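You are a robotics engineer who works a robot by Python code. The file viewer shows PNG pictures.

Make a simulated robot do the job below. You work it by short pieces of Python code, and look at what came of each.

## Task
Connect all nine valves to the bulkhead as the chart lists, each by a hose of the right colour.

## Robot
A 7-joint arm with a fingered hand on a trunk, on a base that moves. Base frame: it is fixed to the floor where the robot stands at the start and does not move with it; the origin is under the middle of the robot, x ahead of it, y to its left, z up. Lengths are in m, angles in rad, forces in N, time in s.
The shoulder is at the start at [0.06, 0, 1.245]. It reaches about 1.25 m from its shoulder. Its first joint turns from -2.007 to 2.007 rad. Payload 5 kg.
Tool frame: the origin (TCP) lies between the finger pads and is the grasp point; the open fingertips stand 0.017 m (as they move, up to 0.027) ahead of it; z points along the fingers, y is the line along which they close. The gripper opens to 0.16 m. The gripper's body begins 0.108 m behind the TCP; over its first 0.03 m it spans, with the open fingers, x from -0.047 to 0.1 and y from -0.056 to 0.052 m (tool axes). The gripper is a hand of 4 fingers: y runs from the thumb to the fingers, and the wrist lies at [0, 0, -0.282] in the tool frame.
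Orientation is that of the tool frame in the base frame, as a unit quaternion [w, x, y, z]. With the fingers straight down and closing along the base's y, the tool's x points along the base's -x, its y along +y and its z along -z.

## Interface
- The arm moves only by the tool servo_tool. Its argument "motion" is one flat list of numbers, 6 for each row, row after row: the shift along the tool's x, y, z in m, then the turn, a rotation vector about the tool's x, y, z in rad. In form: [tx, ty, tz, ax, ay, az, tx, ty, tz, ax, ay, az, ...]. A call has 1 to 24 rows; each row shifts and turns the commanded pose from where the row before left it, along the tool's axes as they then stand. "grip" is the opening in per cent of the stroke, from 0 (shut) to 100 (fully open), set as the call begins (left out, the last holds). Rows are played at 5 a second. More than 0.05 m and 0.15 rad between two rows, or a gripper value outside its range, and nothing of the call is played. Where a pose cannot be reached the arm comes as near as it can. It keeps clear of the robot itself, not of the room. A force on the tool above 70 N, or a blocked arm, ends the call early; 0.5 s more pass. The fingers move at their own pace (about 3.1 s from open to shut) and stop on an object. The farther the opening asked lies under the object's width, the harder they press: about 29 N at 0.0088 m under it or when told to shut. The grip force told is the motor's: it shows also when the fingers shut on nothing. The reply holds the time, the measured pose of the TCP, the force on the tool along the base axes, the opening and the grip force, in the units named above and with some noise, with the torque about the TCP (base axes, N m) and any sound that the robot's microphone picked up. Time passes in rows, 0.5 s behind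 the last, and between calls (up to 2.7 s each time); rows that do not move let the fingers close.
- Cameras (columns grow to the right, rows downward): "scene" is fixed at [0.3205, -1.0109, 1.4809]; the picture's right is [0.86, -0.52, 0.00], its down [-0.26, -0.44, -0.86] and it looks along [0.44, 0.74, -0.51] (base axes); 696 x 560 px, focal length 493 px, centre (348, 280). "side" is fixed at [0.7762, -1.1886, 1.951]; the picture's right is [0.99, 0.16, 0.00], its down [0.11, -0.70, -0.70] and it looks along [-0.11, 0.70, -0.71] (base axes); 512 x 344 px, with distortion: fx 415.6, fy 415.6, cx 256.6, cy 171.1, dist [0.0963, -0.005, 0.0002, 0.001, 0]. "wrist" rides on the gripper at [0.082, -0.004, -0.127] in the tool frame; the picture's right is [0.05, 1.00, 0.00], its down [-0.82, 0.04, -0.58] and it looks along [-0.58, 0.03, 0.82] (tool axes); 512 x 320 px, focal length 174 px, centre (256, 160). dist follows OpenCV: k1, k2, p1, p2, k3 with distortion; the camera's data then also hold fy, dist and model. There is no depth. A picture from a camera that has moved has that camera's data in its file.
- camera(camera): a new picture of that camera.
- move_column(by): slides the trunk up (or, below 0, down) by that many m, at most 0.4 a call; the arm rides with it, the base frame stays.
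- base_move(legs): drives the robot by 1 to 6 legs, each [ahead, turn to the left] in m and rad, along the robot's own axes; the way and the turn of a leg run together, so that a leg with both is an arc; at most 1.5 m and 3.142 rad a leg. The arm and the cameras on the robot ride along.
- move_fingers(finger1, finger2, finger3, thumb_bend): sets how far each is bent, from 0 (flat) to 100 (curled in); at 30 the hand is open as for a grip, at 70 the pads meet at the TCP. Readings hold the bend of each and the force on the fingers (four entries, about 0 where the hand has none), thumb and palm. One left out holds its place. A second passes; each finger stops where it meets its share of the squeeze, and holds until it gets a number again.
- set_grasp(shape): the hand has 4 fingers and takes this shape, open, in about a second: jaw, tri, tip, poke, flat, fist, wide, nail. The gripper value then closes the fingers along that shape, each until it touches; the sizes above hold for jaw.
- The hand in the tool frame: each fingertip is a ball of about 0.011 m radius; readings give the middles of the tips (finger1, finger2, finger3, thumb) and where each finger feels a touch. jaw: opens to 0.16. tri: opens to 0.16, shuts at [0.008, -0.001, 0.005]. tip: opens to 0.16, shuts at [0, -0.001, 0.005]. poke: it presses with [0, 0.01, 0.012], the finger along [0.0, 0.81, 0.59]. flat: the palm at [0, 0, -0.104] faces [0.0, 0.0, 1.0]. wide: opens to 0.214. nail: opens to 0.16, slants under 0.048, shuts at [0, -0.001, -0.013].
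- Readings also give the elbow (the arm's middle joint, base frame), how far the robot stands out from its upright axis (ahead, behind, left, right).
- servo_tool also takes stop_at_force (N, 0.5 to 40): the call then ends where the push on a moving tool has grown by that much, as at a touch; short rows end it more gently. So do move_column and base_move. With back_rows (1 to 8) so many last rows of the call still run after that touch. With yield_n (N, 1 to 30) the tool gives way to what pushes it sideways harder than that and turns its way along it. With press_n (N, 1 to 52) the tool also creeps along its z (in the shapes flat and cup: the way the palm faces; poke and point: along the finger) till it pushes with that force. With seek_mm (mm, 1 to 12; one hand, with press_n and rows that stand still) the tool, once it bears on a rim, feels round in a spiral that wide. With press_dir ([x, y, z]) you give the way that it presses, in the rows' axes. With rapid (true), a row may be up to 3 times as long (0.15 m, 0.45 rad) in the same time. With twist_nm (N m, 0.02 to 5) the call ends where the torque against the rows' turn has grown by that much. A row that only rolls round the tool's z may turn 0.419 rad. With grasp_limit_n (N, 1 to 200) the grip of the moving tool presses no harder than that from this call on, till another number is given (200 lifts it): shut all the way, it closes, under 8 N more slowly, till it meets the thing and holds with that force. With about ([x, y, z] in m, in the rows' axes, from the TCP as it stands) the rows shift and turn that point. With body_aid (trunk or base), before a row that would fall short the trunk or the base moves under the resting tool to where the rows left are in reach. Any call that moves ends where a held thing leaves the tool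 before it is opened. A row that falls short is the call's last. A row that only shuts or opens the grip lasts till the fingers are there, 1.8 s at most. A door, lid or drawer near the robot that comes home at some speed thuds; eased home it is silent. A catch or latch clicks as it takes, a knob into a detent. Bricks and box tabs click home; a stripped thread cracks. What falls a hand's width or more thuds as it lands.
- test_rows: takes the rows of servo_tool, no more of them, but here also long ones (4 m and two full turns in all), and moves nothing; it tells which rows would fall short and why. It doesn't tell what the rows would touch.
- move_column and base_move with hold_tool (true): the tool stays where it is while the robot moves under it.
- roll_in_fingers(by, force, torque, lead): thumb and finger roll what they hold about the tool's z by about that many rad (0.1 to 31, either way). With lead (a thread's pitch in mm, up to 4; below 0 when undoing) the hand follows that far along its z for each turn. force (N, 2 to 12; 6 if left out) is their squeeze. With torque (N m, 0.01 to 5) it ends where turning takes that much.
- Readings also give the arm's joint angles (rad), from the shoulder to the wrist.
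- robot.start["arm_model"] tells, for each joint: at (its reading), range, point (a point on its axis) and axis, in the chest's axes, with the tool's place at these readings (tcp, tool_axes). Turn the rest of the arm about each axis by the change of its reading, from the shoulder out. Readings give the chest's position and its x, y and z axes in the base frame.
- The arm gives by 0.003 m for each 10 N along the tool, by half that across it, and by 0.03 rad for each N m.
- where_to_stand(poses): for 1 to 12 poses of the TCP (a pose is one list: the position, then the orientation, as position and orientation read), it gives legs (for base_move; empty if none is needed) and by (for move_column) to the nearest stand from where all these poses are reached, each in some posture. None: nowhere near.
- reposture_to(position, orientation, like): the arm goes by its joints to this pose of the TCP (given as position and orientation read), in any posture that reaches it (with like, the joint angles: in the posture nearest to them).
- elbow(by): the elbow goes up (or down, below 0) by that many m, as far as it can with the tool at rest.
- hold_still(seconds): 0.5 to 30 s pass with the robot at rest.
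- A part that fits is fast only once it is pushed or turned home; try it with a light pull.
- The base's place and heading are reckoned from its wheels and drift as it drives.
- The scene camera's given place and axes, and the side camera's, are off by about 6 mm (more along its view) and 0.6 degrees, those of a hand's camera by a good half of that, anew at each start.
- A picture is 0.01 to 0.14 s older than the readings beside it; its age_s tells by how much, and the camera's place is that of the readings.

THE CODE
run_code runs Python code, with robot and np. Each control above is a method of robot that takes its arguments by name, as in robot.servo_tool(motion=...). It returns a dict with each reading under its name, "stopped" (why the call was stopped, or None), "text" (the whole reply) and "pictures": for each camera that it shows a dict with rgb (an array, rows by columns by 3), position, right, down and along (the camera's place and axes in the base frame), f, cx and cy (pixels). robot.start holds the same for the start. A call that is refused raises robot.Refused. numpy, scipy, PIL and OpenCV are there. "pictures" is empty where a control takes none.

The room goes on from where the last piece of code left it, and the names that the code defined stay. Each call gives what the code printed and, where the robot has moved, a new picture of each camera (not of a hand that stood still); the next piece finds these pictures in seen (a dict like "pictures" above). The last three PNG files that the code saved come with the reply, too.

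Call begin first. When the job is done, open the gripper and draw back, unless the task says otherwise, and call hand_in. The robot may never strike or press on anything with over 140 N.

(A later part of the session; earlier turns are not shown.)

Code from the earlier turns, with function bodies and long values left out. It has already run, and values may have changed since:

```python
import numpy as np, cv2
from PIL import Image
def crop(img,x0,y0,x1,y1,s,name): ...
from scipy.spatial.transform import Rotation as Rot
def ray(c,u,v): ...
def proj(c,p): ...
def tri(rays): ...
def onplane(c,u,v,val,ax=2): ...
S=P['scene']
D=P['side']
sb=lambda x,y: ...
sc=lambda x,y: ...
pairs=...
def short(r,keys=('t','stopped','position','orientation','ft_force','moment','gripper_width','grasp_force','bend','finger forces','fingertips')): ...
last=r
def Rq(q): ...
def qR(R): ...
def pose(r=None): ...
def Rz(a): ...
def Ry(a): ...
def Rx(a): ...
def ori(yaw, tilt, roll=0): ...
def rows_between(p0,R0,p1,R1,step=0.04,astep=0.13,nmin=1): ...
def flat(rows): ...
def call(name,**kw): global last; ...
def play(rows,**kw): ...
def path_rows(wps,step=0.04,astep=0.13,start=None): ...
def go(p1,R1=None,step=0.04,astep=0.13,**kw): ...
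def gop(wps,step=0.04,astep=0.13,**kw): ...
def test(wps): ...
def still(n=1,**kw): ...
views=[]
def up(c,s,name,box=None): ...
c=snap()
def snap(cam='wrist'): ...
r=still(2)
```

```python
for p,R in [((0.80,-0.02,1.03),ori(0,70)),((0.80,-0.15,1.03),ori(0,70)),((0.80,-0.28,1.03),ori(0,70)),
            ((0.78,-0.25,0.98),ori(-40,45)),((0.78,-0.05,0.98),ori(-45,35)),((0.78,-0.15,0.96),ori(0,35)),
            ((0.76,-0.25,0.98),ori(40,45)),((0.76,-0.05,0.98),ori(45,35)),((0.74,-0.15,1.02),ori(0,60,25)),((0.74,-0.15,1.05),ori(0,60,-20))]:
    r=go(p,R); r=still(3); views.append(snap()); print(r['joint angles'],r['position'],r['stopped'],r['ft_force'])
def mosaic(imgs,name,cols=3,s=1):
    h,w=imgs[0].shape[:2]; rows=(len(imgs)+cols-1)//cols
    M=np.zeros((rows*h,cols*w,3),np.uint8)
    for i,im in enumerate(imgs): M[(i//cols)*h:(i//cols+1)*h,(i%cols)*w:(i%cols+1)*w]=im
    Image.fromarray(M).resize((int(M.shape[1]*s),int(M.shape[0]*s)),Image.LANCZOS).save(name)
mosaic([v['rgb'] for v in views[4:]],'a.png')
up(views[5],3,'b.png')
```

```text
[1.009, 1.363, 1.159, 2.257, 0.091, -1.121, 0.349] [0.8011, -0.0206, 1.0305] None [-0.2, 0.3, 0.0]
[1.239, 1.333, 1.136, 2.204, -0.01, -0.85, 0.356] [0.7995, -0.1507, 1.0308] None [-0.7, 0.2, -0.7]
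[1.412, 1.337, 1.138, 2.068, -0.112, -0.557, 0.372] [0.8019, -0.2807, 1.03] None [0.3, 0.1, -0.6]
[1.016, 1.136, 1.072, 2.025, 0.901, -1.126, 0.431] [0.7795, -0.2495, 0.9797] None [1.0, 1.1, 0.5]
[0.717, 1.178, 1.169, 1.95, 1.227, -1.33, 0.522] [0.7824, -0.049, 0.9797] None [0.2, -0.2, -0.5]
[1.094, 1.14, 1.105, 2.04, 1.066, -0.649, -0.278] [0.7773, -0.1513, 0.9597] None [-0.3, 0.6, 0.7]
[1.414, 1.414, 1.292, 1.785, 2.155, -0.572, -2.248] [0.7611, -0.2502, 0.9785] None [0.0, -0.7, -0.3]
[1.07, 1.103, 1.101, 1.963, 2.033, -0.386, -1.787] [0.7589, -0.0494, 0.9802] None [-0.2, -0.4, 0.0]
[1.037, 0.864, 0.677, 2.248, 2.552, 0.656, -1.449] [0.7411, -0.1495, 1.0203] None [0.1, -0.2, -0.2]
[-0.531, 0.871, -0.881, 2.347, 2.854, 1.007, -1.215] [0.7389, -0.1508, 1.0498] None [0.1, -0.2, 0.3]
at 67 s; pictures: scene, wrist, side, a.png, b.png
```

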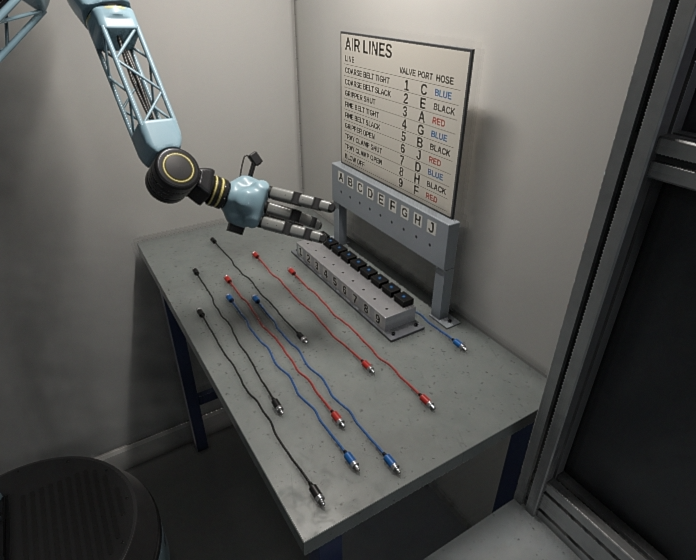

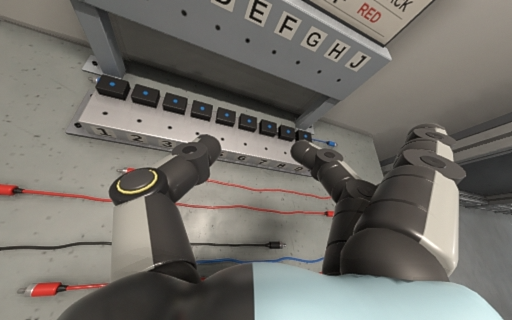

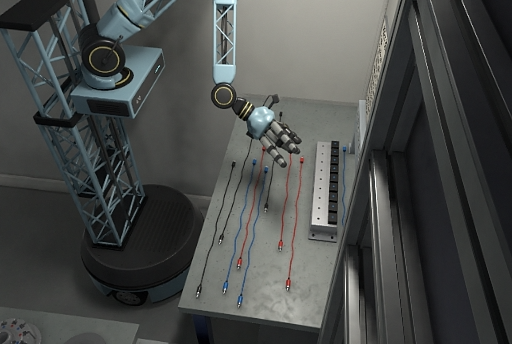

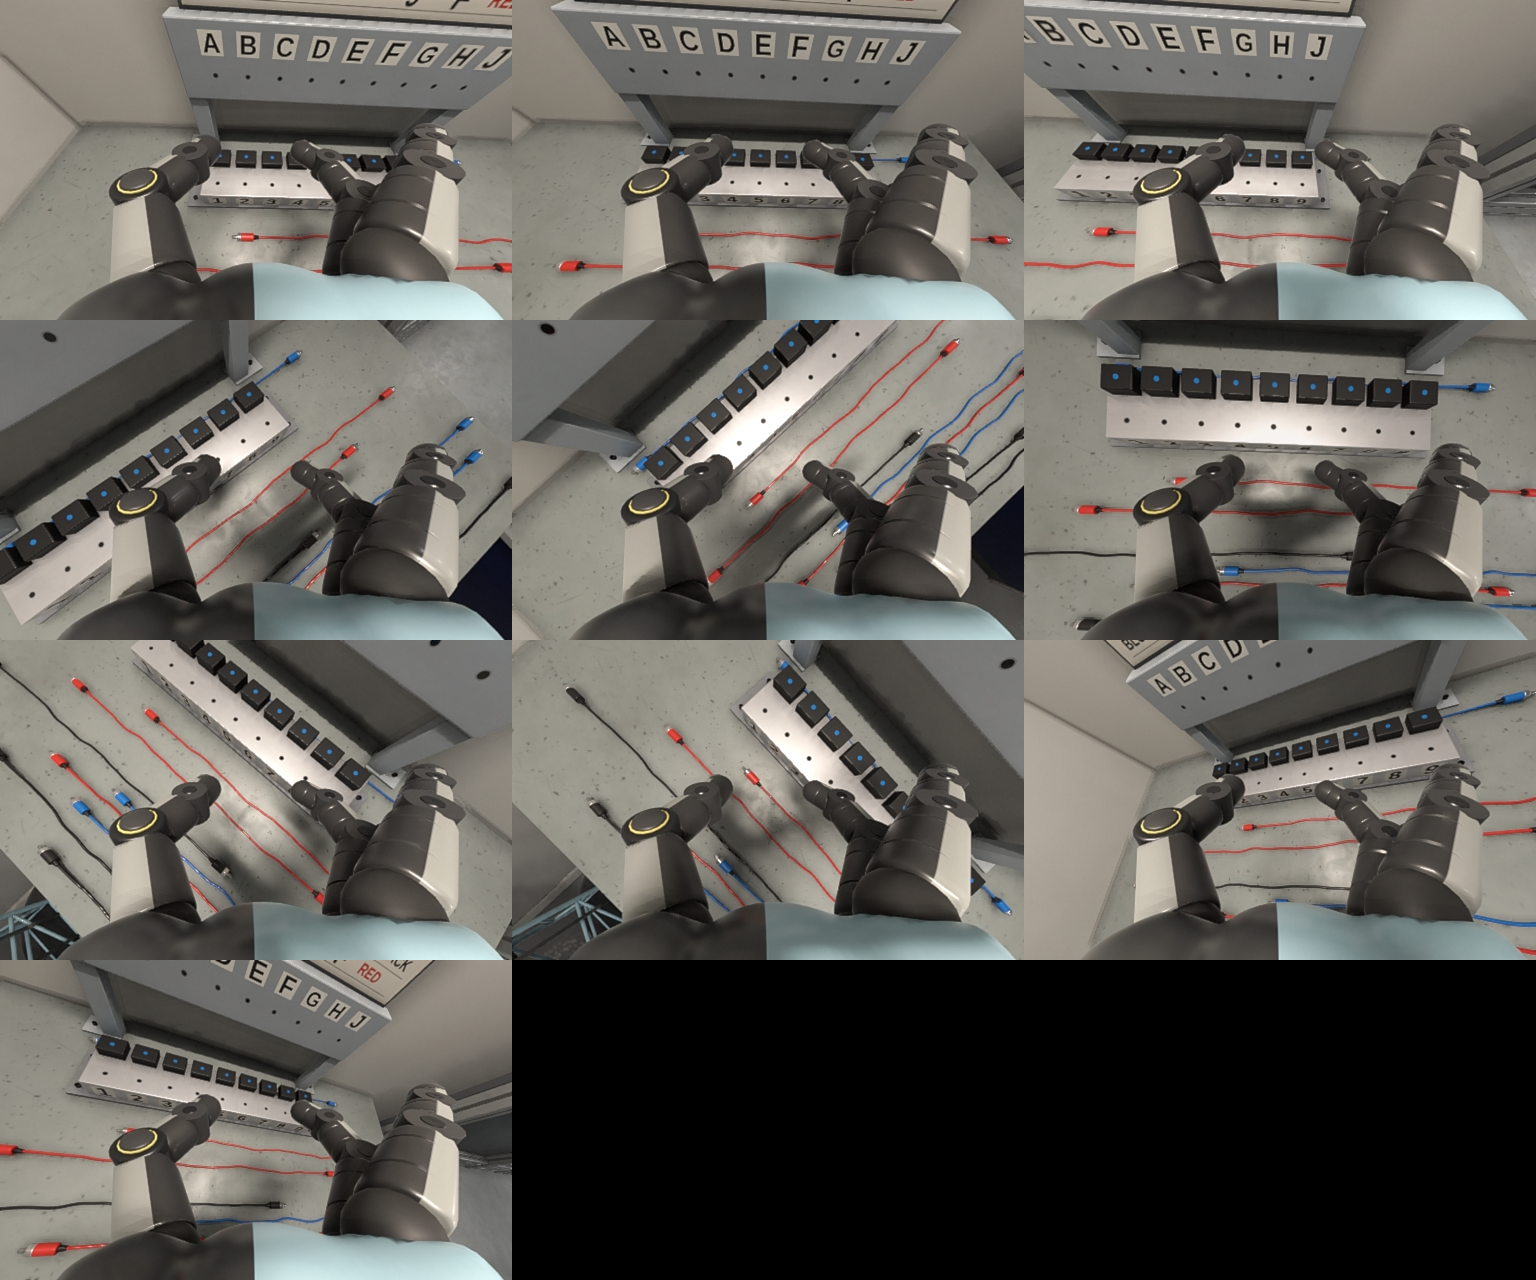

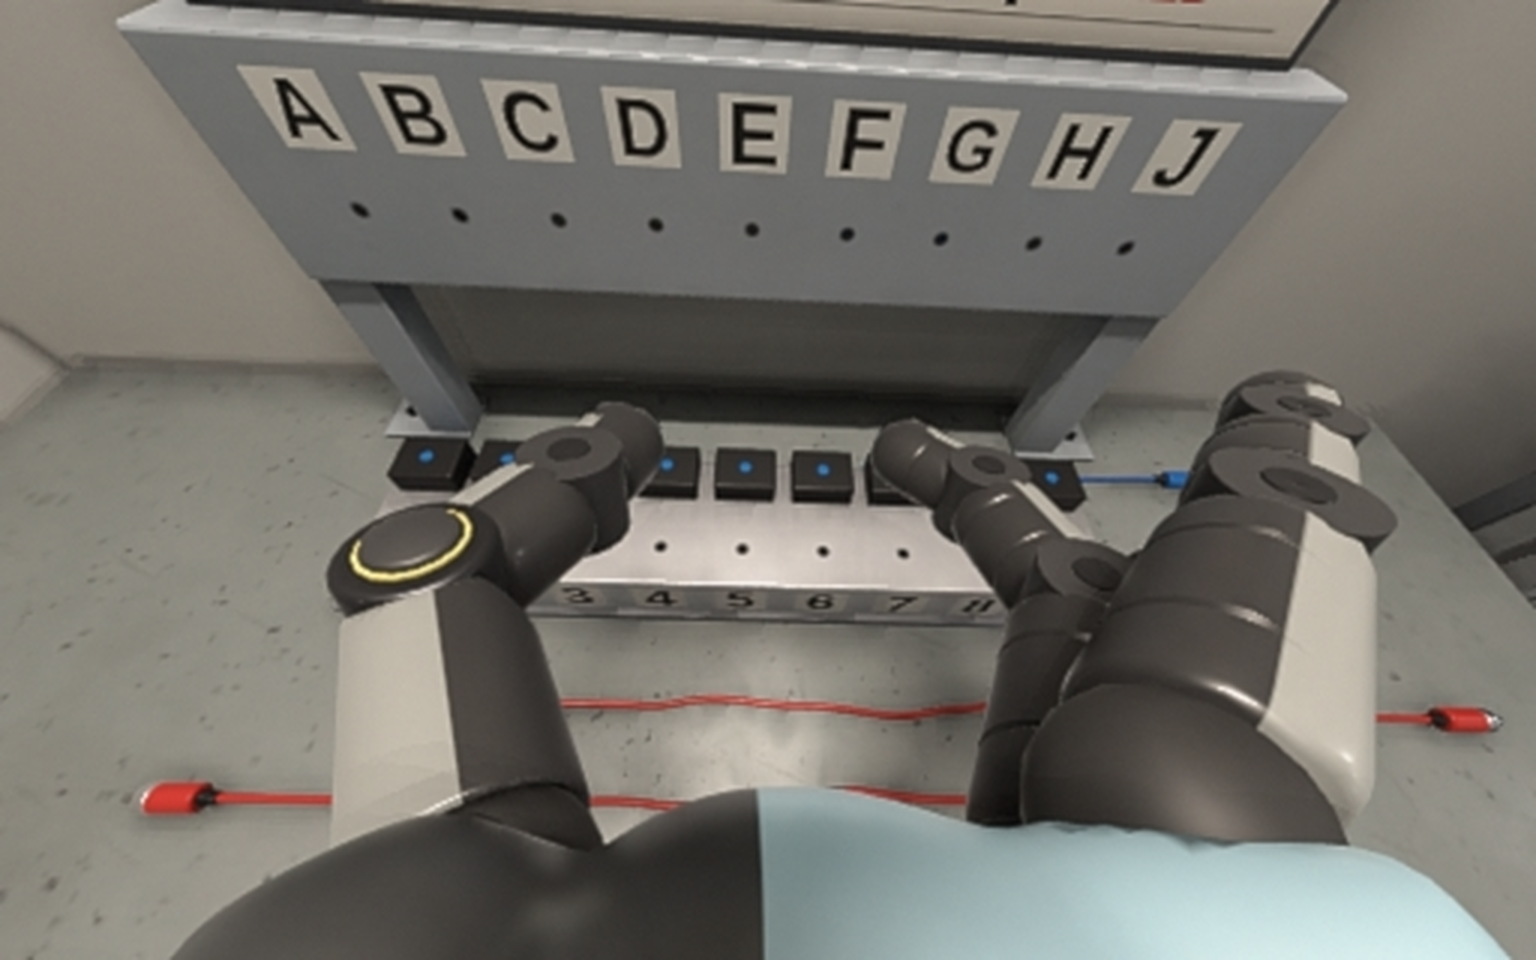

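```python
from scipy.optimize import least_squares
from scipy import ndimage as ndi
print(last['elbow'],last['joint angles'])
def blobs(img,kind='dark'):
    f=img.astype(float)
    if kind=='dark':
        g=f.mean(2); bg=cv2.morphologyEx(g.astype(np.float32),cv2.MORPH_CLOSE,cv2.getStructuringElement(cv2.MORPH_ELLIPSE,(15,15)))
        bg=cv2.medianBlur(g.astype(np.uint8),15).astype(float)
        d=(bg-g)/np.maximum(bg,1); m=(d>0.35)&(bg>55)
    else:
        d=(f[...,2]-f[...,0])/150; m=d>0.35
    lab,n=ndi.label(m); out=[]
    for i,sl in enumerate(ndi.find_objects(lab)):
        mm=lab==i+1; a=mm.sum()
        if a<3 or a>170: continue
        if sl[0].start<2 or sl[1].start<2 or sl[0].stop>img.shape[0]-2 or sl[1].stop>img.shape[1]-2: continue
        if max(sl[0].stop-sl[0].start,sl[1].stop-sl[1].start)>16: continue
        mm=ndi.binary_dilation(mm,iterations=1); w=np.clip(d-0.1,0,None)*mm
        yy,xx=np.nonzero(mm); ww=w[yy,xx]
        out.append(((xx*ww).sum()/ww.sum(),(yy*ww).sum()/ww.sum(),a))
    return np.array(out).reshape(-1,3)
def adj(c,d):
    c=dict(c); M=np.stack([c['right'],c['down'],c['along']],1)
    U,_,Vt=np.linalg.svd(M); M=U@Vt
    c['position']=c['position']+M@d[:3]; M=M@Rot.from_rotvec(d[3:6]).as_matrix()
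    c['right'],c['down'],c['along']=M.T
    if len(d)>6: c['f']=c['f']*(1+d[6])
    return c
# initial guess from view 2
a=[(461,348),(1065,377)]; b=[(213,347),(835,371)]
for i in range(2):
    print(tri([ray(views[2],a[i][0]/3-.33,a[i][1]/3-.33),ray(views[1],b[i][0]/3-.33,b[i][1]/3-.33)]))
print(tri([ray(views[5],360/3-.33,210/3-.33),ray(views[4],215,75)]),tri([ray(views[5],1125/3-.33,247/3-.33),ray(views[6],1311-1024,78)]))
print(tri([ray(views[2],459/3-.33,264/3-.33),ray(views[1],207/3-.33,263/3-.33)]),tri([ray(views[2],1074/3-.33,298/3-.33),ray(views[1],839/3-.33,290/3-.33)]))
```

```text
[0.4225, 0.175, 1.5423] [-0.531, 0.871, -0.881, 2.347, 2.854, 1.007, -1.215]
(array([0.8356, 0.0353, 0.8976]), [0.00037647494764895525, 0.00037647494764892815])
(array([ 0.8415, -0.3217,  0.8906]), [5.2102691929831286e-05, 5.210269192980873e-05])
(array([0.9446, 0.0418, 1.0169]), [1.5316594513059598e-05, 1.5316594513002284e-05]) (array([ 0.9507, -0.3226,  1.0148]), [0.0004961887566384116, 0.000496188756638158])
(array([0.8793, 0.0363, 0.9133]), [0.00031350051540958635, 0.00031350051540951593]) (array([ 0.8849, -0.3214,  0.9081]), [0.00040711211671201457, 0.0004071121167119848])
at 67 s; pictures: none, as the robot has not moved
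```

```python
X0=np.concatenate([np.linspace([0.8356,0.034,0.895],[0.8415,-0.322,0.893],9),np.linspace([0.9446,0.038,1.0169],[0.9507,-0.3226,1.0148],9),np.linspace([0.8793,0.0363,0.912],[0.8849,-0.3214,0.910],9)])
det=[(blobs(v['rgb']),blobs(v['rgb'],'blue')) for v in views]
def match(X,d,th):
    obs=[]
    for i,v in enumerate(views):
        c=adj(v,d)
        for j in range(27):
            B=det[i][1 if j>=18 else 0]
            if len(B)==0 or (X[j]-c['position'])@c['along']<0.02: continue
            u=proj(c,X[j]); e=np.linalg.norm(B[:,:2]-u,axis=1); k=e.argmin()
            if e[k]<th: obs.append((i,j,B[k,0],B[k,1]))
    return obs
def resid(x,obs,usef):
    d=x[:7].copy(); 
    if not usef: d[6]=0
    X=x[7:].reshape(-1,3); cs=[adj(v,d) for v in views]
    return np.concatenate([proj(cs[i],X[j])-(u,v) for i,j,u,v in obs]+[[x[6]*1]])
x=np.concatenate([np.zeros(7),X0.ravel()])
for th in (6,2.5,1.2):
    obs=match(x[7:].reshape(-1,3),x[:7],th)
    s=least_squares(resid,x,args=(obs,False),loss='soft_l1',f_scale=0.4,x_scale=0.001); x=s.x
    print(len(obs),np.sqrt(np.mean(s.fun**2)),x[:7])
print(x[7:].reshape(-1,3))
E=s.fun[:-1].reshape(-1,2); I=np.array([o[0] for o in obs])
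for i in range(len(views)): print(i,(I==i).sum(),E[I==i].mean(0),E[I==i].std(0))
s2=least_squares(resid,x,args=(obs,True),loss='soft_l1',f_scale=0.4,x_scale=0.001); print(np.sqrt(np.mean(s2.fun**2)),s2.x[:7]); print(s2.x[7:].reshape(-1,3)[[0,8,9,17]])
```

```text
245 0.609096726419486 [ 0.0002 -0.0007 -0.0054 -0.0035 -0.0015  0.0037  0.    ]
242 0.5303114271976318 [ 0.0002 -0.0007 -0.0054 -0.0035 -0.0016  0.0037  0.    ]
215 0.421129123380949 [ 0.     -0.0004 -0.0056 -0.0027 -0.0012  0.0049  0.    ]
[[ 0.8369  0.0382  0.8988]
 [ 0.8372 -0.0065  0.8985]
 [ 0.8374 -0.0512  0.898 ]
 [ 0.8375 -0.0958  0.8982]
 [ 0.8378 -0.1406  0.8976]
 [ 0.8382 -0.1856  0.8971]
 [ 0.8386 -0.2309  0.8962]
 [ 0.8386 -0.2759  0.8967]
 [ 0.8389 -0.3211  0.8969]
 [ 0.9426  0.0417  1.0216]
 [ 0.9429 -0.0037  1.0213]
 [ 0.9406 -0.0513  1.0227]
 [ 0.9409 -0.0963  1.0224]
 [ 0.9414 -0.1412  1.0221]
 [ 0.942  -0.1863  1.0218]
 [ 0.9453 -0.2314  1.0192]
 [ 0.9439 -0.2772  1.0198]
 [ 0.9419 -0.321   1.0213]
 [ 0.88    0.0383  0.916 ]
 [ 0.8808 -0.0064  0.9153]
 [ 0.8811 -0.0512  0.915 ]
 [ 0.8814 -0.096   0.9146]
 [ 0.8816 -0.1408  0.9145]
 [ 0.8822 -0.1855  0.9133]
 [ 0.8826 -0.231   0.9135]
 [ 0.8831 -0.2762  0.913 ]
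 [ 0.8831 -0.3212  0.9132]]
0 2 [0.3211 0.454 ] [0.0904 0.1825]
1 17 [0.2408 0.5388] [0.3079 0.2305]
2 20 [-0.2013 -0.2455] [0.1769 0.158 ]
3 22 [-0.1054  0.1407] [0.167  0.1448]
4 5 [ 0.3682 -0.3533] [0.5211 0.2362]
5 19 [0.8054 0.0224] [0.301  0.1429]
6 22 [-0.3849 -0.2045] [0.233  0.1972]
7 15 [-0.1842  0.2419] [0.1141 0.1243]
8 12 [-0.0625 -0.7089] [0.1432 0.2081]
9 9 [0.0352 0.9934] [0.1289 0.1248]
10 16 [0.1921 0.0924] [0.1991 0.1429]
11 12 [-0.2347  0.0268] [0.3789 0.1273]
12 22 [0.3669 0.109 ] [0.3193 0.2585]
13 22 [-0.0039 -0.5654] [0.2882 0.2002]
0.42078049674059437 [ 0.     -0.0004 -0.0058 -0.0025 -0.0011  0.0049  0.001 ]
[[ 0.8369  0.0382  0.8988]
 [ 0.8389 -0.3211  0.8969]
 [ 0.9426  0.0417  1.0216]
 [ 0.9419 -0.321   1.0213]]
at 67 s; pictures: none, as the robot has not moved
```

```python
for i in range(5):
    r=still(2); c=snap(); B=blobs(c['rgb'],'blue'); B=B[np.argsort(B[:,0])]
    print(r['position'],r['orientation'],c['position'],c['along'],c['right'],B[:6,:2].mean(0),r['chest position'],r['robot x, y, heading'])
def model(m):
    # m: v5(3), b5(3), dot5(3), yaw, pitch
    u=np.array([np.sin(m[9]),-np.cos(m[9]),m[11]])*m[10]; k=np.arange(-4,5)[:,None]
    return np.concatenate([m[0:3]+k*u,m[3:6]+k*u,m[6:9]+k*u])
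def adj2(c,e):
    c=dict(c); Rr=Rot.from_rotvec(e[3:]).as_matrix()
    c['position']=c['position']+e[:3]
    for k in ('right','down','along'): c[k]=Rr@c[k]
    return c
def resid2(x,obs,nv):
    d=x[:6]; X=model(x[6:18]); e=x[18:].reshape(nv,6)
    cs=[adj2(adj(v,d),e[i]) for i,v in enumerate(views[:nv])]
    return np.concatenate([(proj(cs[i],X[j])-(u,v))/0.15 for i,j,u,v in obs]+[(e/[.0005,.0005,.0005,.002,.002,.002]).ravel(),d/[.004,.004,.004,.006,.006,.006]])
Xs=x[7:].reshape(-1,3); nv=len(views)
obs=match(Xs,x[:7],3)
y=np.concatenate([x[:6],Xs[4],Xs[13],Xs[22],[0.005,0.045,0],np.zeros(6*nv)])
s=least_squares(resid2,y,args=(obs,nv),loss='soft_l1',x_scale=0.001); y=s.x
print(len(obs),np.median(np.abs(s.fun[:2*len(obs)]))*0.15,y[:6],y[6:18]); print(y[18:].reshape(nv,6))
```

```text
[0.7389, -0.1509, 1.0498] [0.146, 0.854, 0.088, 0.492] [ 0.6705 -0.1012  1.1745] [ 0.4184 -0.3327 -0.8451] [ 0.0303 -0.9249  0.3792] [179.8055 126.4992] [0.0005, -0.0006, 1.2447] [-0.0006, -0.0038, -0.002]
[0.7389, -0.1509, 1.0499] [0.146, 0.854, 0.088, 0.492] [ 0.6705 -0.1012  1.1745] [ 0.4185 -0.3327 -0.8451] [ 0.0303 -0.9249  0.3791] [179.7921 126.5304] [0.0005, -0.0006, 1.2447] [-0.0006, -0.0038, -0.002]
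[0.7389, -0.1509, 1.0499] [0.146, 0.854, 0.088, 0.492] [ 0.6705 -0.1012  1.1745] [ 0.4185 -0.3326 -0.8451] [ 0.0303 -0.9249  0.3791] [179.8129 126.5262] [0.0005, -0.0006, 1.2447] [-0.0006, -0.0038, -0.002]
[0.7389, -0.1508, 1.0499] [0.146, 0.854, 0.088, 0.492] [ 0.6705 -0.1012  1.1745] [ 0.4185 -0.3326 -0.8451] [ 0.0303 -0.9249  0.3791] [179.809  126.5283] [0.0005, -0.0006, 1.2447] [-0.0006, -0.0038, -0.002]
[0.7389, -0.1509, 1.0499] [0.146, 0.854, 0.088, 0.492] [ 0.6705 -0.1012  1.1745] [ 0.4184 -0.3327 -0.8451] [ 0.0303 -0.9249  0.3791] [179.8037 126.5219] [0.0005, -0.0006, 1.2447] [-0.0006, -0.0038, -0.002]
242 0.02701066289482768 [-0.0007 -0.0002 -0.0056 -0.002   0.003   0.0039] [ 0.838  -0.1413  0.897   0.9416 -0.1411  1.0219  0.8821 -0.1412  0.9137  0.0042  0.0451 -0.0007]
[[ 0.0001 -0.0001 -0.     -0.0005 -0.0002 -0.0004]
 [ 0.0001  0.0004 -0.0007 -0.0016  0.0007  0.0008]
 [ 0.      0.0003  0.0002 -0.     -0.0003  0.0011]
 [-0.0003  0.0004  0.0001  0.0009  0.0018  0.0009]
 [-0.0001 -0.0012  0.0003 -0.0009 -0.0007 -0.0022]
 [-0.0001 -0.0008 -0.0001 -0.001  -0.0006 -0.0012]
 [ 0.0002  0.0009 -0.      0.     -0.0014  0.0006]
 [ 0.0002 -0.0001  0.0001  0.0011 -0.0002 -0.0004]
 [ 0.0003 -0.0001  0.0009 -0.0004 -0.0017 -0.001 ]
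 [-0.0008 -0.0004 -0.0004 -0.0003  0.0018 -0.0006]
 [ 0.0001 -0.0005 -0.0001 -0.0006  0.0003  0.0001]
 [-0.0001  0.0002 -0.0002  0.001   0.002  -0.0003]
 [ 0.0009  0.0001 -0.0014 -0.0009 -0.0001 -0.0001]
 [-0.0004  0.0004  0.0015  0.0008 -0.0003  0.0003]]
at 70 s; pictures: scene, wrist, side
```

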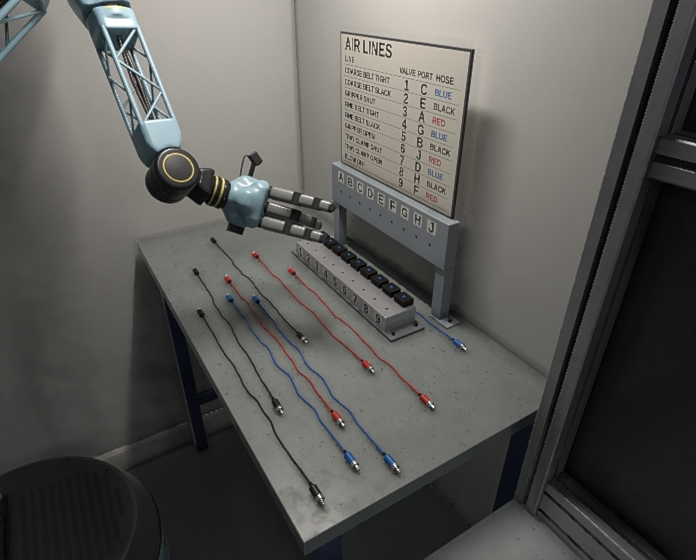

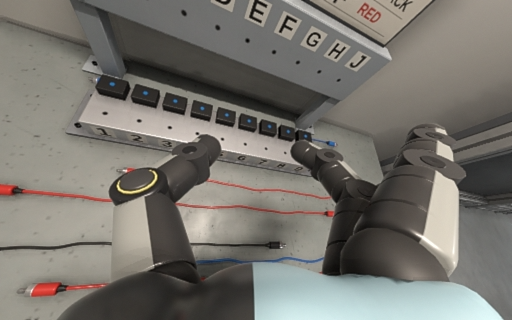

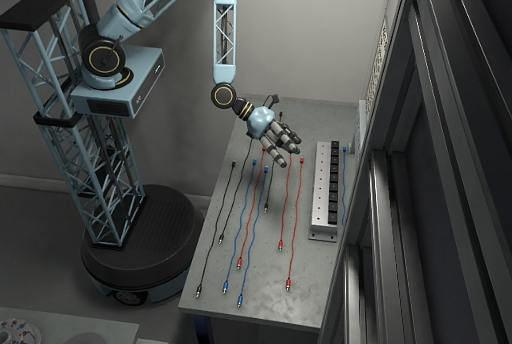

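```python
DCAM=y[:6].copy(); MOD=y[6:18].copy(); MOD[11]=0; MOD[10]=0.045; XM=model(MOD)
VAL={i+1:XM[i] for i in range(9)}; BULK={k:XM[9+i] for i,k in enumerate('ABCDEFGHJ')}
EV=y[18:].reshape(nv,6)
cv_=[adj2(adj(v,DCAM),EV[i]) for i,v in enumerate(views)]
def draw(c,pts,name,s=4,box=None,circles=(),lines=()):
    img=c['rgb']; box=box or (0,0,img.shape[1],img.shape[0])
    im=np.array(Image.fromarray(img[box[1]:box[3],box[0]:box[2]]).resize((int((box[2]-box[0])*s),int((box[3]-box[1])*s)),Image.BICUBIC))
    T=lambda p:tuple(int(round(a*16)) for a in (proj(c,p)-box[:2]+0.5)*s-0.5)
    for p in pts: cv2.circle(im,T(p),32,(0,255,0),-1,cv2.LINE_AA,4)
    for p,rad in circles:
        d=np.array(p)-c['position']; n=d/np.linalg.norm(d); a=np.cross(n,[0.3,0.5,0.8]); a/=np.linalg.norm(a); b=np.cross(n,a)
        q=np.array([T(p+rad*(np.cos(t)*a+np.sin(t)*b)) for t in np.linspace(0,6.283,40)])
        cv2.polylines(im,[q],True,(255,255,0),1,cv2.LINE_AA,4)
    for L in lines: cv2.polylines(im,[np.array([T(p) for p in L])],False,(0,255,255),1,cv2.LINE_AA,4)
    if name: Image.fromarray(im).save(name)
    return im
c=adj(views[9],DCAM)
draw(c,list(XM)+[c['tcp']],'a.png',3,circles=[(c['tcp']+c['Rt']@np.array(t),0.011) for t in c['tips']])
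# plugs
def px3(x,y): return x/3-1/3,y/3-1/3
print('r3n',tri([ray(cv_[0],*px3(896,253)),ray(cv_[7],387,74),ray(cv_[8],950-512,28)]))
print('r3f',tri([ray(cv_[1],*px3(324,490)),ray(cv_[3],*px3(783,507)),ray(cv_[8],757-512,498-320)]))
print('r2f',tri([ray(cv_[1],*px3(75,557)),ray(cv_[5],*px3(178,797)),ray(cv_[11],675-512,736-640)]))
print('b3n',tri([ray(cv_[1],*px3(1014,293)),ray(cv_[2],*px3(1205,301)),ray(cv_[3],*px3(1385,313))]))
up(cv_[0],12,'b.png',(190,70,320,120))
```

```text
r3n (array([ 0.7509, -0.5392,  0.8276]), [0.02927518344902665, 0.032320788959574465, 0.05998706124568306])
r3f (array([ 0.7626, -0.0141,  0.8617]), [0.00029026323381321225, 0.0005624913279385553, 0.0006028313416248475])
r2f (array([0.7183, 0.116 , 0.8617]), [0.00037241703293314465, 0.00039596765551963326, 0.00041194376081695757])
b3n (array([ 0.925 , -0.4578,  0.8596]), [0.00014218579784166255, 0.0002227654108500614, 0.00013868937483722045])
at 70 s; pictures: a.png, b.png
```

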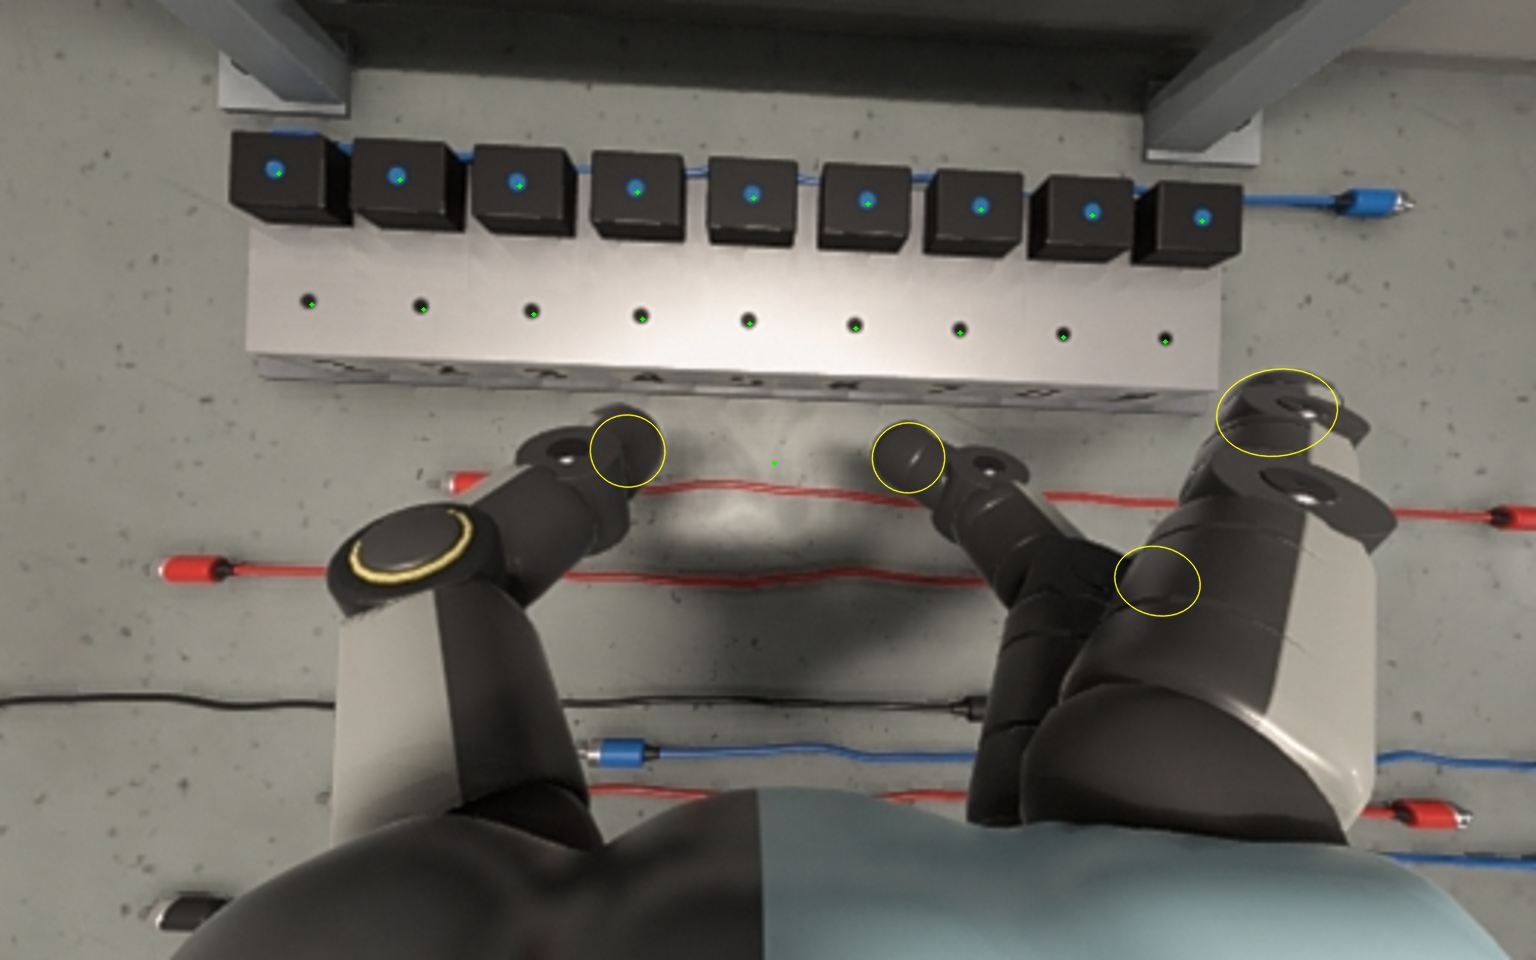

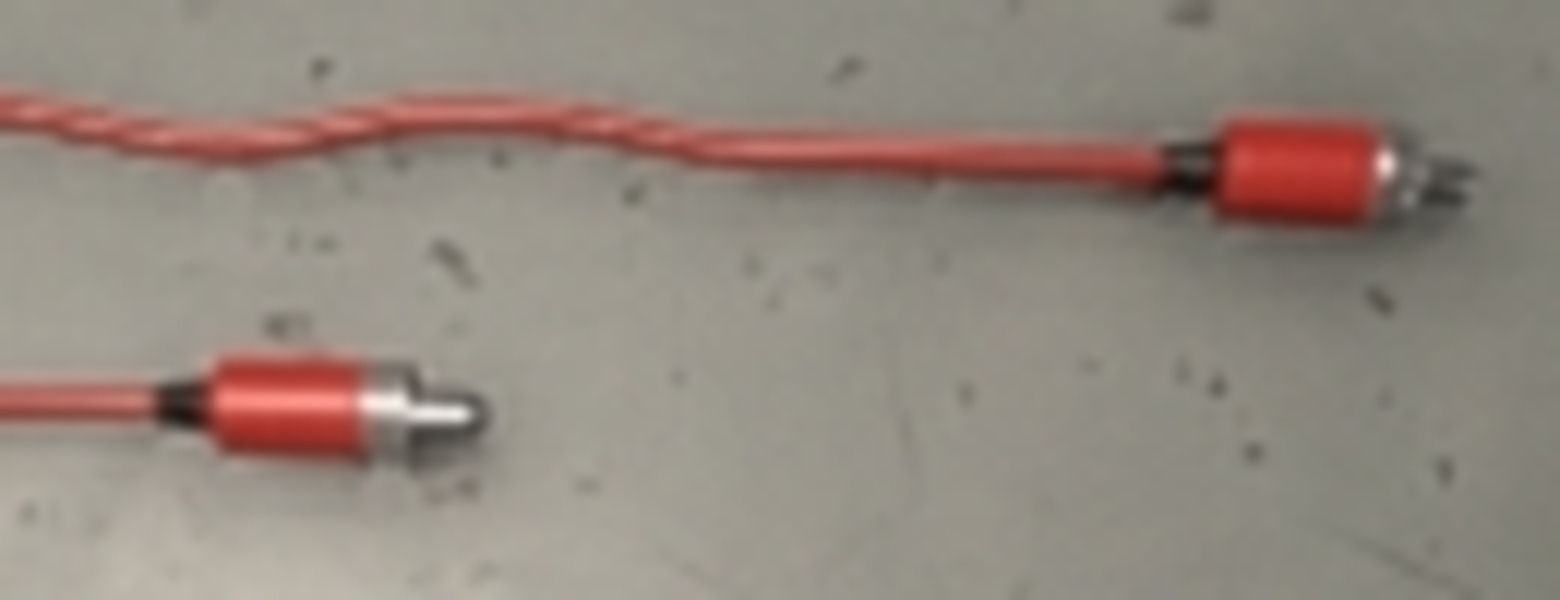

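```python
r=go((0.62,-0.35,1.05),ori(0,35)); print(r['joint angles'],r['elbow'])
for b in (0,20,50,70,80,90,100):
    r=call('move_fingers',finger1=b,finger3=b); r=still(3); print(b,r['bend'],r['fingertips'],r['finger forces'])
print(r['text'])
c=snap(); up(c,3,'a.png')
cs=snap('scene'); up(cs,4,'b.png',(200,180,460,400))
cs=snap('side'); up(cs,6,'c.png',(160,130,320,280))
```

```text
[0.0, 0.688, -0.885, 2.161, 1.735, 0.855, -0.55] [0.4008, -0.033, 1.6133]
0 [0.0, 54.0, 0.0, 54.0] [[0.0295, 0.1262, -0.0155], [0.0, 0.0421, 0.006], [-0.0297, 0.1265, -0.016], [0.0, -0.0446, 0.0035]] [0.0, 0.0, 0.1, 0.0, 0.0, 0.1]
20 [20.0, 54.0, 20.0, 54.0] [[0.0302, 0.1027, 0.0009], [0.0, 0.0421, 0.006], [-0.0305, 0.1045, -0.0001], [0.0, -0.0446, 0.0035]] [0.0, 0.0, 0.1, 0.0, 0.0, 0.0]
50 [48.0, 54.0, 48.0, 54.0] [[0.0295, 0.0535, 0.0074], [0.0, 0.0421, 0.006], [-0.0301, 0.0547, 0.0079], [0.0002, -0.0449, 0.0037]] [0.1, 0.0, 0.0, 0.1, 0.0, 0.1]
70 [70.0, 54.0, 70.0, 54.0] [[0.0296, 0.0109, 0.0061], [0.0, 0.0421, 0.006], [-0.03, 0.0111, 0.0076], [0.0002, -0.0449, 0.0037]] [0.0, 0.0, 0.1, 0.0, 0.1, 0.1]
80 [80.0, 54.0, 80.0, 54.0] [[0.0293, -0.0092, -0.0099], [0.0, 0.0421, 0.006], [-0.0297, -0.0087, -0.0099], [0.0002, -0.0449, 0.0037]] [0.0, 0.1, 0.0, 0.0, 0.0, 0.0]
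90 [90.0, 54.0, 90.0, 54.0] [[0.0304, -0.0214, -0.0308], [0.0, 0.0421, 0.006], [-0.0299, -0.0208, -0.0316], [-0.0004, -0.0438, 0.0049]] [0.0, 0.1, 0.1, 0.0, 0.0, 0.0]
100 [100.0, 54.0, 100.0, 37.0] [[0.0304, -0.0247, -0.0517], [0.0, 0.0421, 0.006], [-0.0305, -0.0251, -0.053], [0.0, -0.0446, 0.0045]] [0.0, 0.0, 0.1, 0.0, 0.0, 0.0]
t: 84.7
position: [0.6205, -0.3503, 1.049]
orientation: [0.001, 0.953, -0.003, 0.304]
ft_force: [-0.5, -0.5, 1.2]
mean force: [-0.13, -0.07, -0.33]
moment: [0.01, 0.02, 0.02]
gripper_width: 0.0522
grasp_force: 0.1
shape: fingers
bend: [100.0, 54.0, 100.0, 37.0]
finger forces: [0.0, 0.0, 0.1, 0.0, 0.0, 0.0]
fingertips: [[0.0304, -0.0247, -0.0517], [0.0, 0.0421, 0.006], [-0.0305, -0.0251, -0.053], [0.0, -0.0446, 0.0045]]
joint angles: [-0.002, 0.688, -0.885, 2.161, 1.737, 0.855, -0.552]
elbow: [0.3987, -0.0321, 1.6123]
joints allow a turn about the tool's z of: [3.491, -2.443]
trunk travel left (down, up): [-0.6, 0.39]
robot x, y, heading: [-0.0006, -0.0038, -0.002]
stands out: [0.644, 0.31, 0.35, 0.433]
chest position: [0.0005, -0.0007, 1.2446]
chest axes: [[1.0, 0.0, -0.0001], [0.0, 1.0, 0.0], [0.0001, 0.0, 1.0]]
at 85 s; pictures: scene, wrist, side, a.png, b.png, c.png
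```

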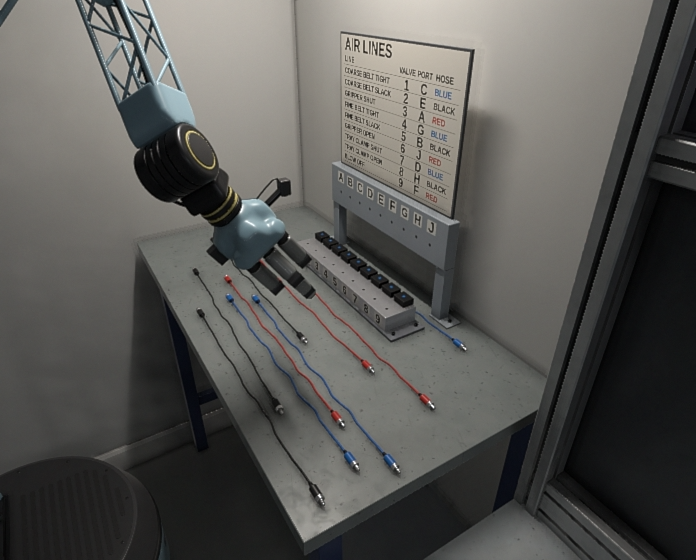

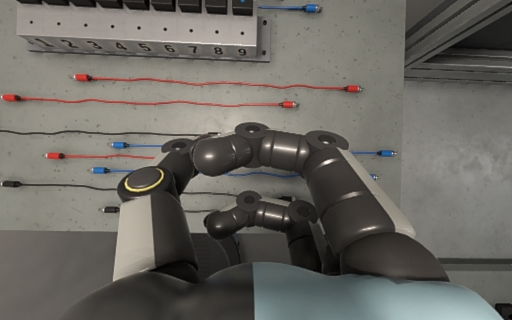

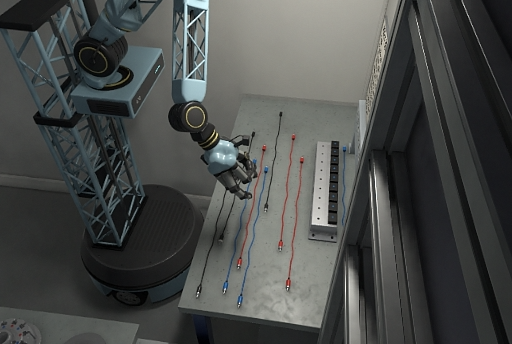

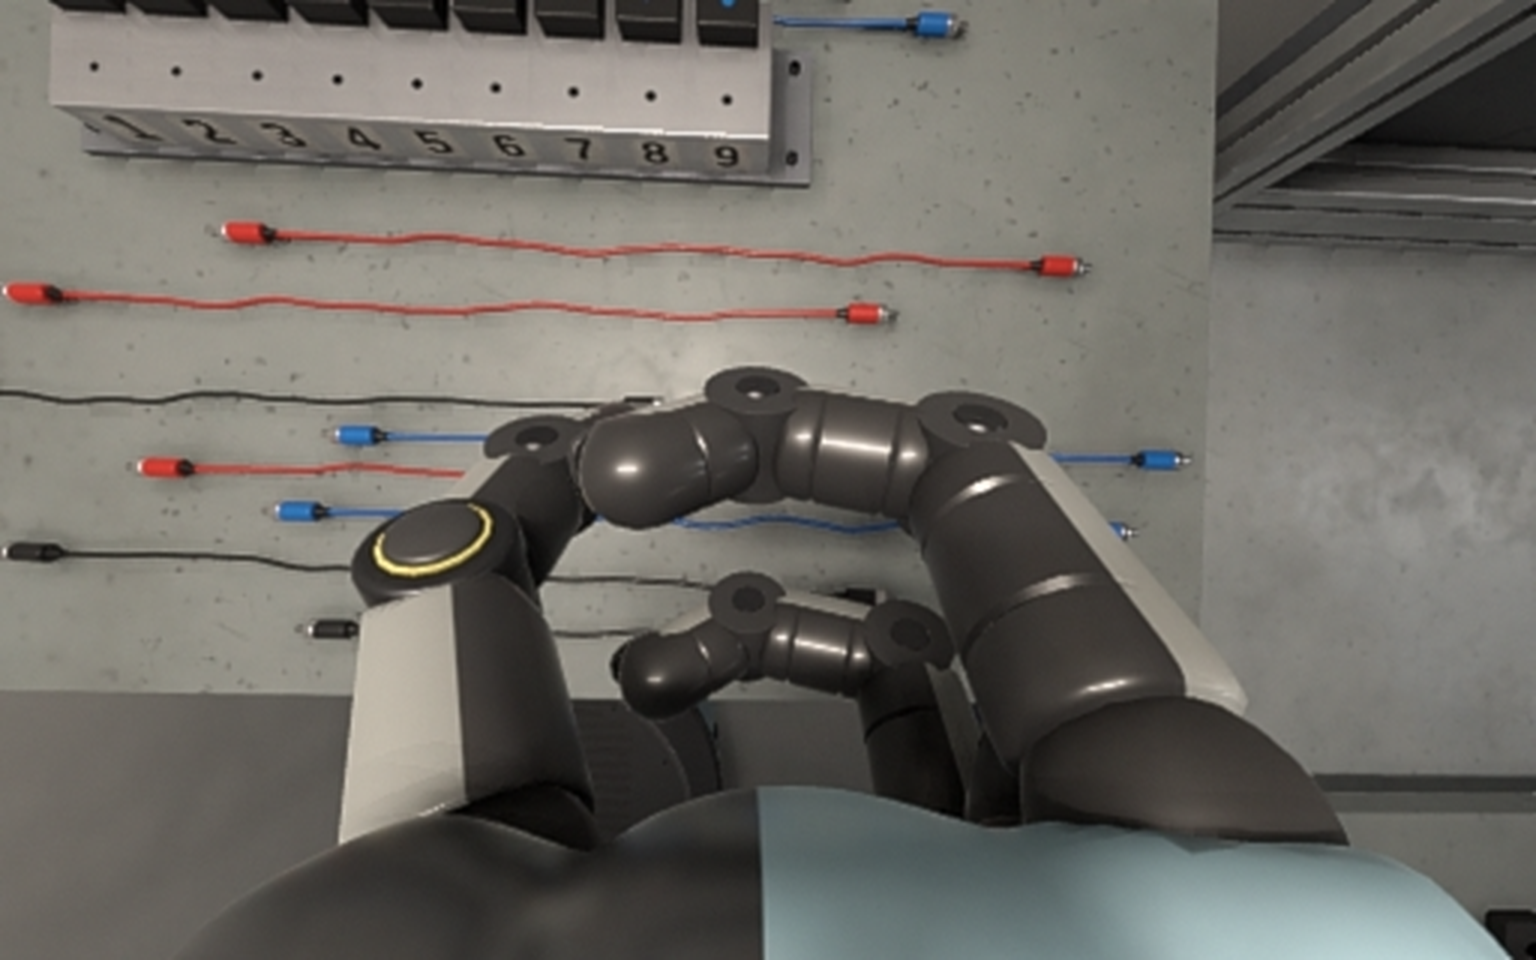

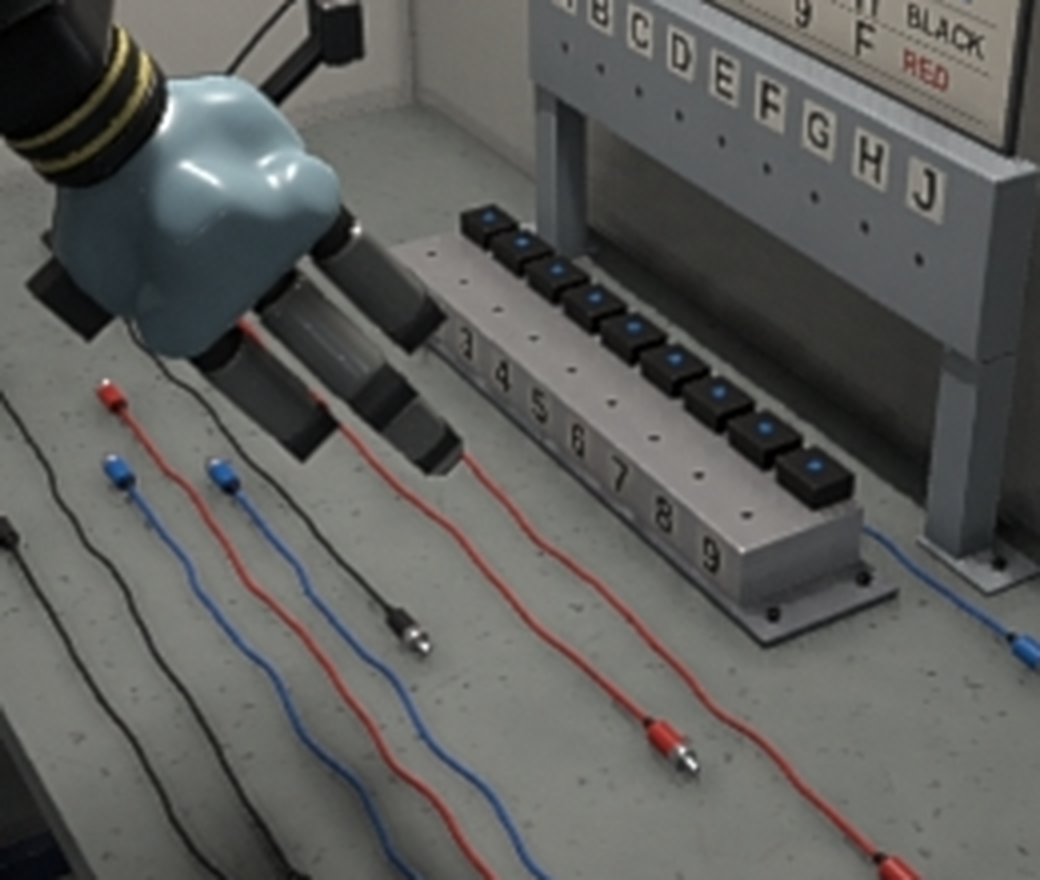

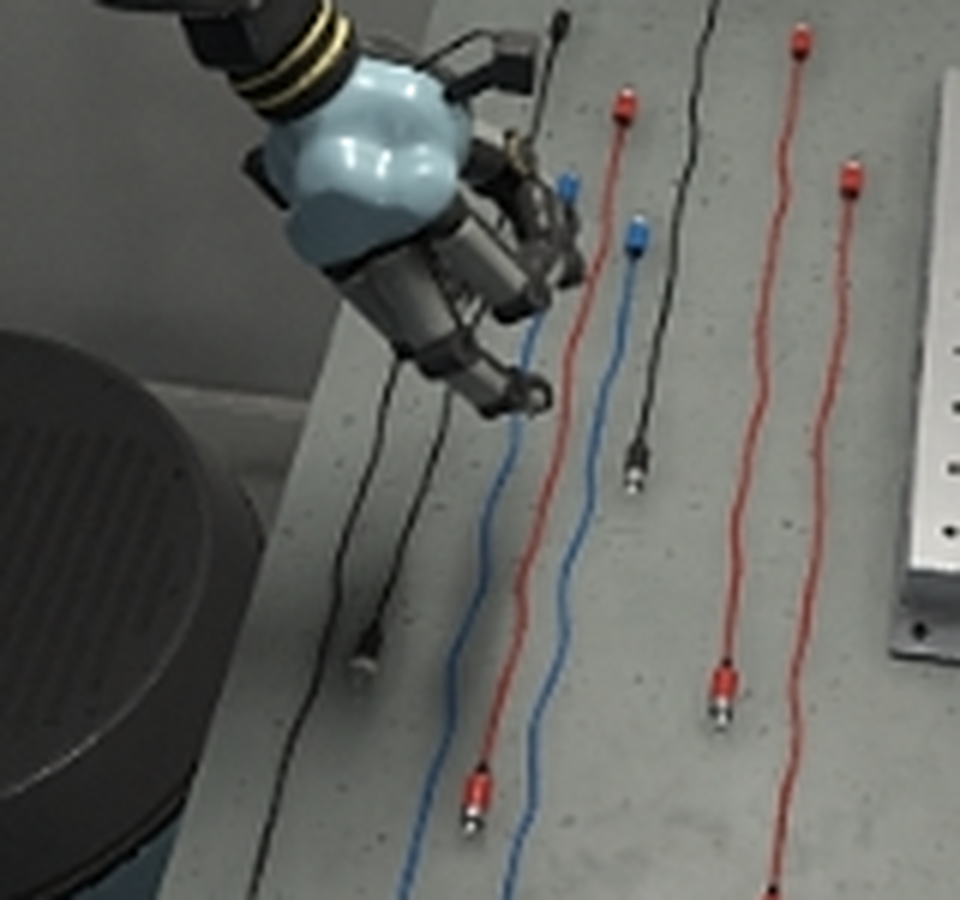

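```python
r=call('move_fingers',finger1=0); r=still(5); print(r['bend'],r['fingertips'])
c0=adj(snap(),DCAM); up(c0,3,'a.png')
def fitcam(c,pairs,prior=(0.008,0.012)):
    f=lambda d:np.concatenate([(proj(adj(c,d),p)-uv)/0.3 for p,uv in pairs]+[d[:3]/prior[0],d[3:]/prior[1]])
    s=least_squares(f,np.zeros(6),loss='soft_l1',x_scale=0.001); return s.x,s.fun[:-6].reshape(-1,2)*0.3
def blobs_small(img,pts,kind):
    out=[]; f=img.astype(float)
    for u,v in pts:
        for it in range(3):
            iu,iv=int(round(u)),int(round(v)); W=f[iv-2:iv+3,iu-2:iu+3]
            g=-W.mean(2) if kind=='dark' else W[...,2]-W[...,0]
            w=np.clip(g-np.median(g)-0.15*(g.max()-np.median(g)),0,None)
            yy,xx=np.mgrid[-2:3,-2:3]; u,v=iu+(w*xx).sum()/w.sum(),iv+(w*yy).sum()/w.sum()
        out.append((u,v))
    return np.array(out)
PL={'r3f':np.array([0.7626,-0.0141,0.861]),'r2f':np.array([0.7183,0.116,0.861]),'b3n':np.array([0.925,-0.4578,0.861])}
CAL={}
for name,c,f_,idx in (('scene',S,sb,0),('side',D,sc,1)):
    pr=[(VAL[1],f_(*pairs['v1'][idx])),(VAL[9],f_(*pairs['v9'][idx])),(XM[18],f_(*pairs['btn1'][idx])),(XM[26],f_(*pairs['btn9'][idx])),(PL['r3f'],f_(*pairs['r3f'][idx])),(PL['r2f'],f_(*pairs['r2f'][idx]))]
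    if idx==0: pr+=[(BULK['J'],(429.2,244.4))]
    d,e=fitcam(c,pr); ca=adj(c,d)
    js=list(range(27)) if idx==0 else list(range(9))+list(range(18,27))
    pr2=[(XM[j],blobs_small(c['rgb'],[proj(ca,XM[j])],'dark' if j<18 else 'blue')[0]) for j in js]+pr[4:6]
    d,e=fitcam(c,pr2); print(name,d,np.abs(e).mean(0),np.abs(e).max()); CAL[name]=d
CAL['wrist']=DCAM
S2=adj(S,CAL['scene']);D2=adj(D,CAL['side'])
for k,(a,b) in pairs.items():
    p,e=tri([ray(S2,*sb(*a)),ray(D2,*sc(*b))]); print(k,p,np.round(e[0],4),onplane(S2,*sb(*a),0.861))
```

```text
[45.0, 54.0, 100.0, 54.0] [[0.0295, 0.0614, -0.0005], [0.0, 0.0421, 0.006], [-0.0305, -0.0251, -0.053], [0.0003, -0.045, 0.0039]]
scene [-0.0019 -0.0004 -0.0118 -0.0017  0.0086  0.0002] [0.0701 0.0799] 0.5243501070002026
side [ 0.0013 -0.0009 -0.0032  0.0076  0.0013  0.0022] [0.0459 0.0873] 0.21709030234407578
k1f [ 0.5084 -0.0764  0.8595] 0.0011 [ 0.5076 -0.0769  0.861 ]
k1n [ 0.5135 -0.603   0.8581] 0.0006 [ 0.5126 -0.6057  0.861 ]
k2f [0.5531 0.11   0.8592] 0.0003 [0.5524 0.1072 0.861 ]
k2n [ 0.5373 -0.4171  0.8591] 0.0004 [ 0.5366 -0.4183  0.861 ]
b1f [ 0.5848 -0.0501  0.8584] 0.0006 [ 0.5836 -0.0532  0.861 ]
b1n [ 0.5864 -0.5817  0.86  ] 0.0001 [ 0.586  -0.5826  0.861 ]
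r1f [0.6099 0.0314 0.8606] 0.0004 [0.6096 0.0313 0.861 ]
r1n [ 0.6121 -0.4967  0.8579] 0.0002 [ 0.6107 -0.499   0.861 ]
b2f [ 0.6348 -0.0849  0.8584] 0.0001 [ 0.6335 -0.089   0.861 ]
b2n [ 0.637  -0.6165  0.8589] 0.0001 [ 0.636 -0.618  0.861]
k3f [0.6488 0.2639 0.859 ] 0.0004 [0.6478 0.2591 0.861 ]
k3n [ 0.6611 -0.2637  0.8584] 0.0004 [ 0.6597 -0.2663  0.861 ]
r2f [0.7178 0.1181 0.8597] 0.0003 [0.7169 0.1163 0.861 ]
r2n [ 0.7287 -0.4115  0.8576] 0.0002 [ 0.7264 -0.4151  0.861 ]
r3f [ 0.7632 -0.013   0.8595] 0.0003 [ 0.7621 -0.0157  0.861 ]
r3n [ 0.7661 -0.5437  0.8594] 0.0002 [ 0.765  -0.5447  0.861 ]
v1 [0.8374 0.0374 0.8979] 0.0004 [0.8703 0.1043 0.861 ]
v5 [ 0.8374 -0.1421  0.8978] 0.0001 [ 0.8701 -0.0875  0.861 ]
v9 [ 0.839  -0.3208  0.897 ] 0.0002 [ 0.8711 -0.2779  0.861 ]
blockcorner [ 0.8179 -0.345   0.8947] 0.0005 [ 0.8466 -0.306   0.861 ]
plate [ 0.8132 -0.3768  0.8595] 0.0003 [ 0.812  -0.3787  0.861 ]
btn9 [ 0.8831 -0.3206  0.9129] 0.0001 [ 0.9345 -0.2577  0.861 ]
btn1 [0.8808 0.0381 0.9145] 0.0005 [0.9336 0.1357 0.861 ]
at 87 s; pictures: scene, wrist, side, a.png
```

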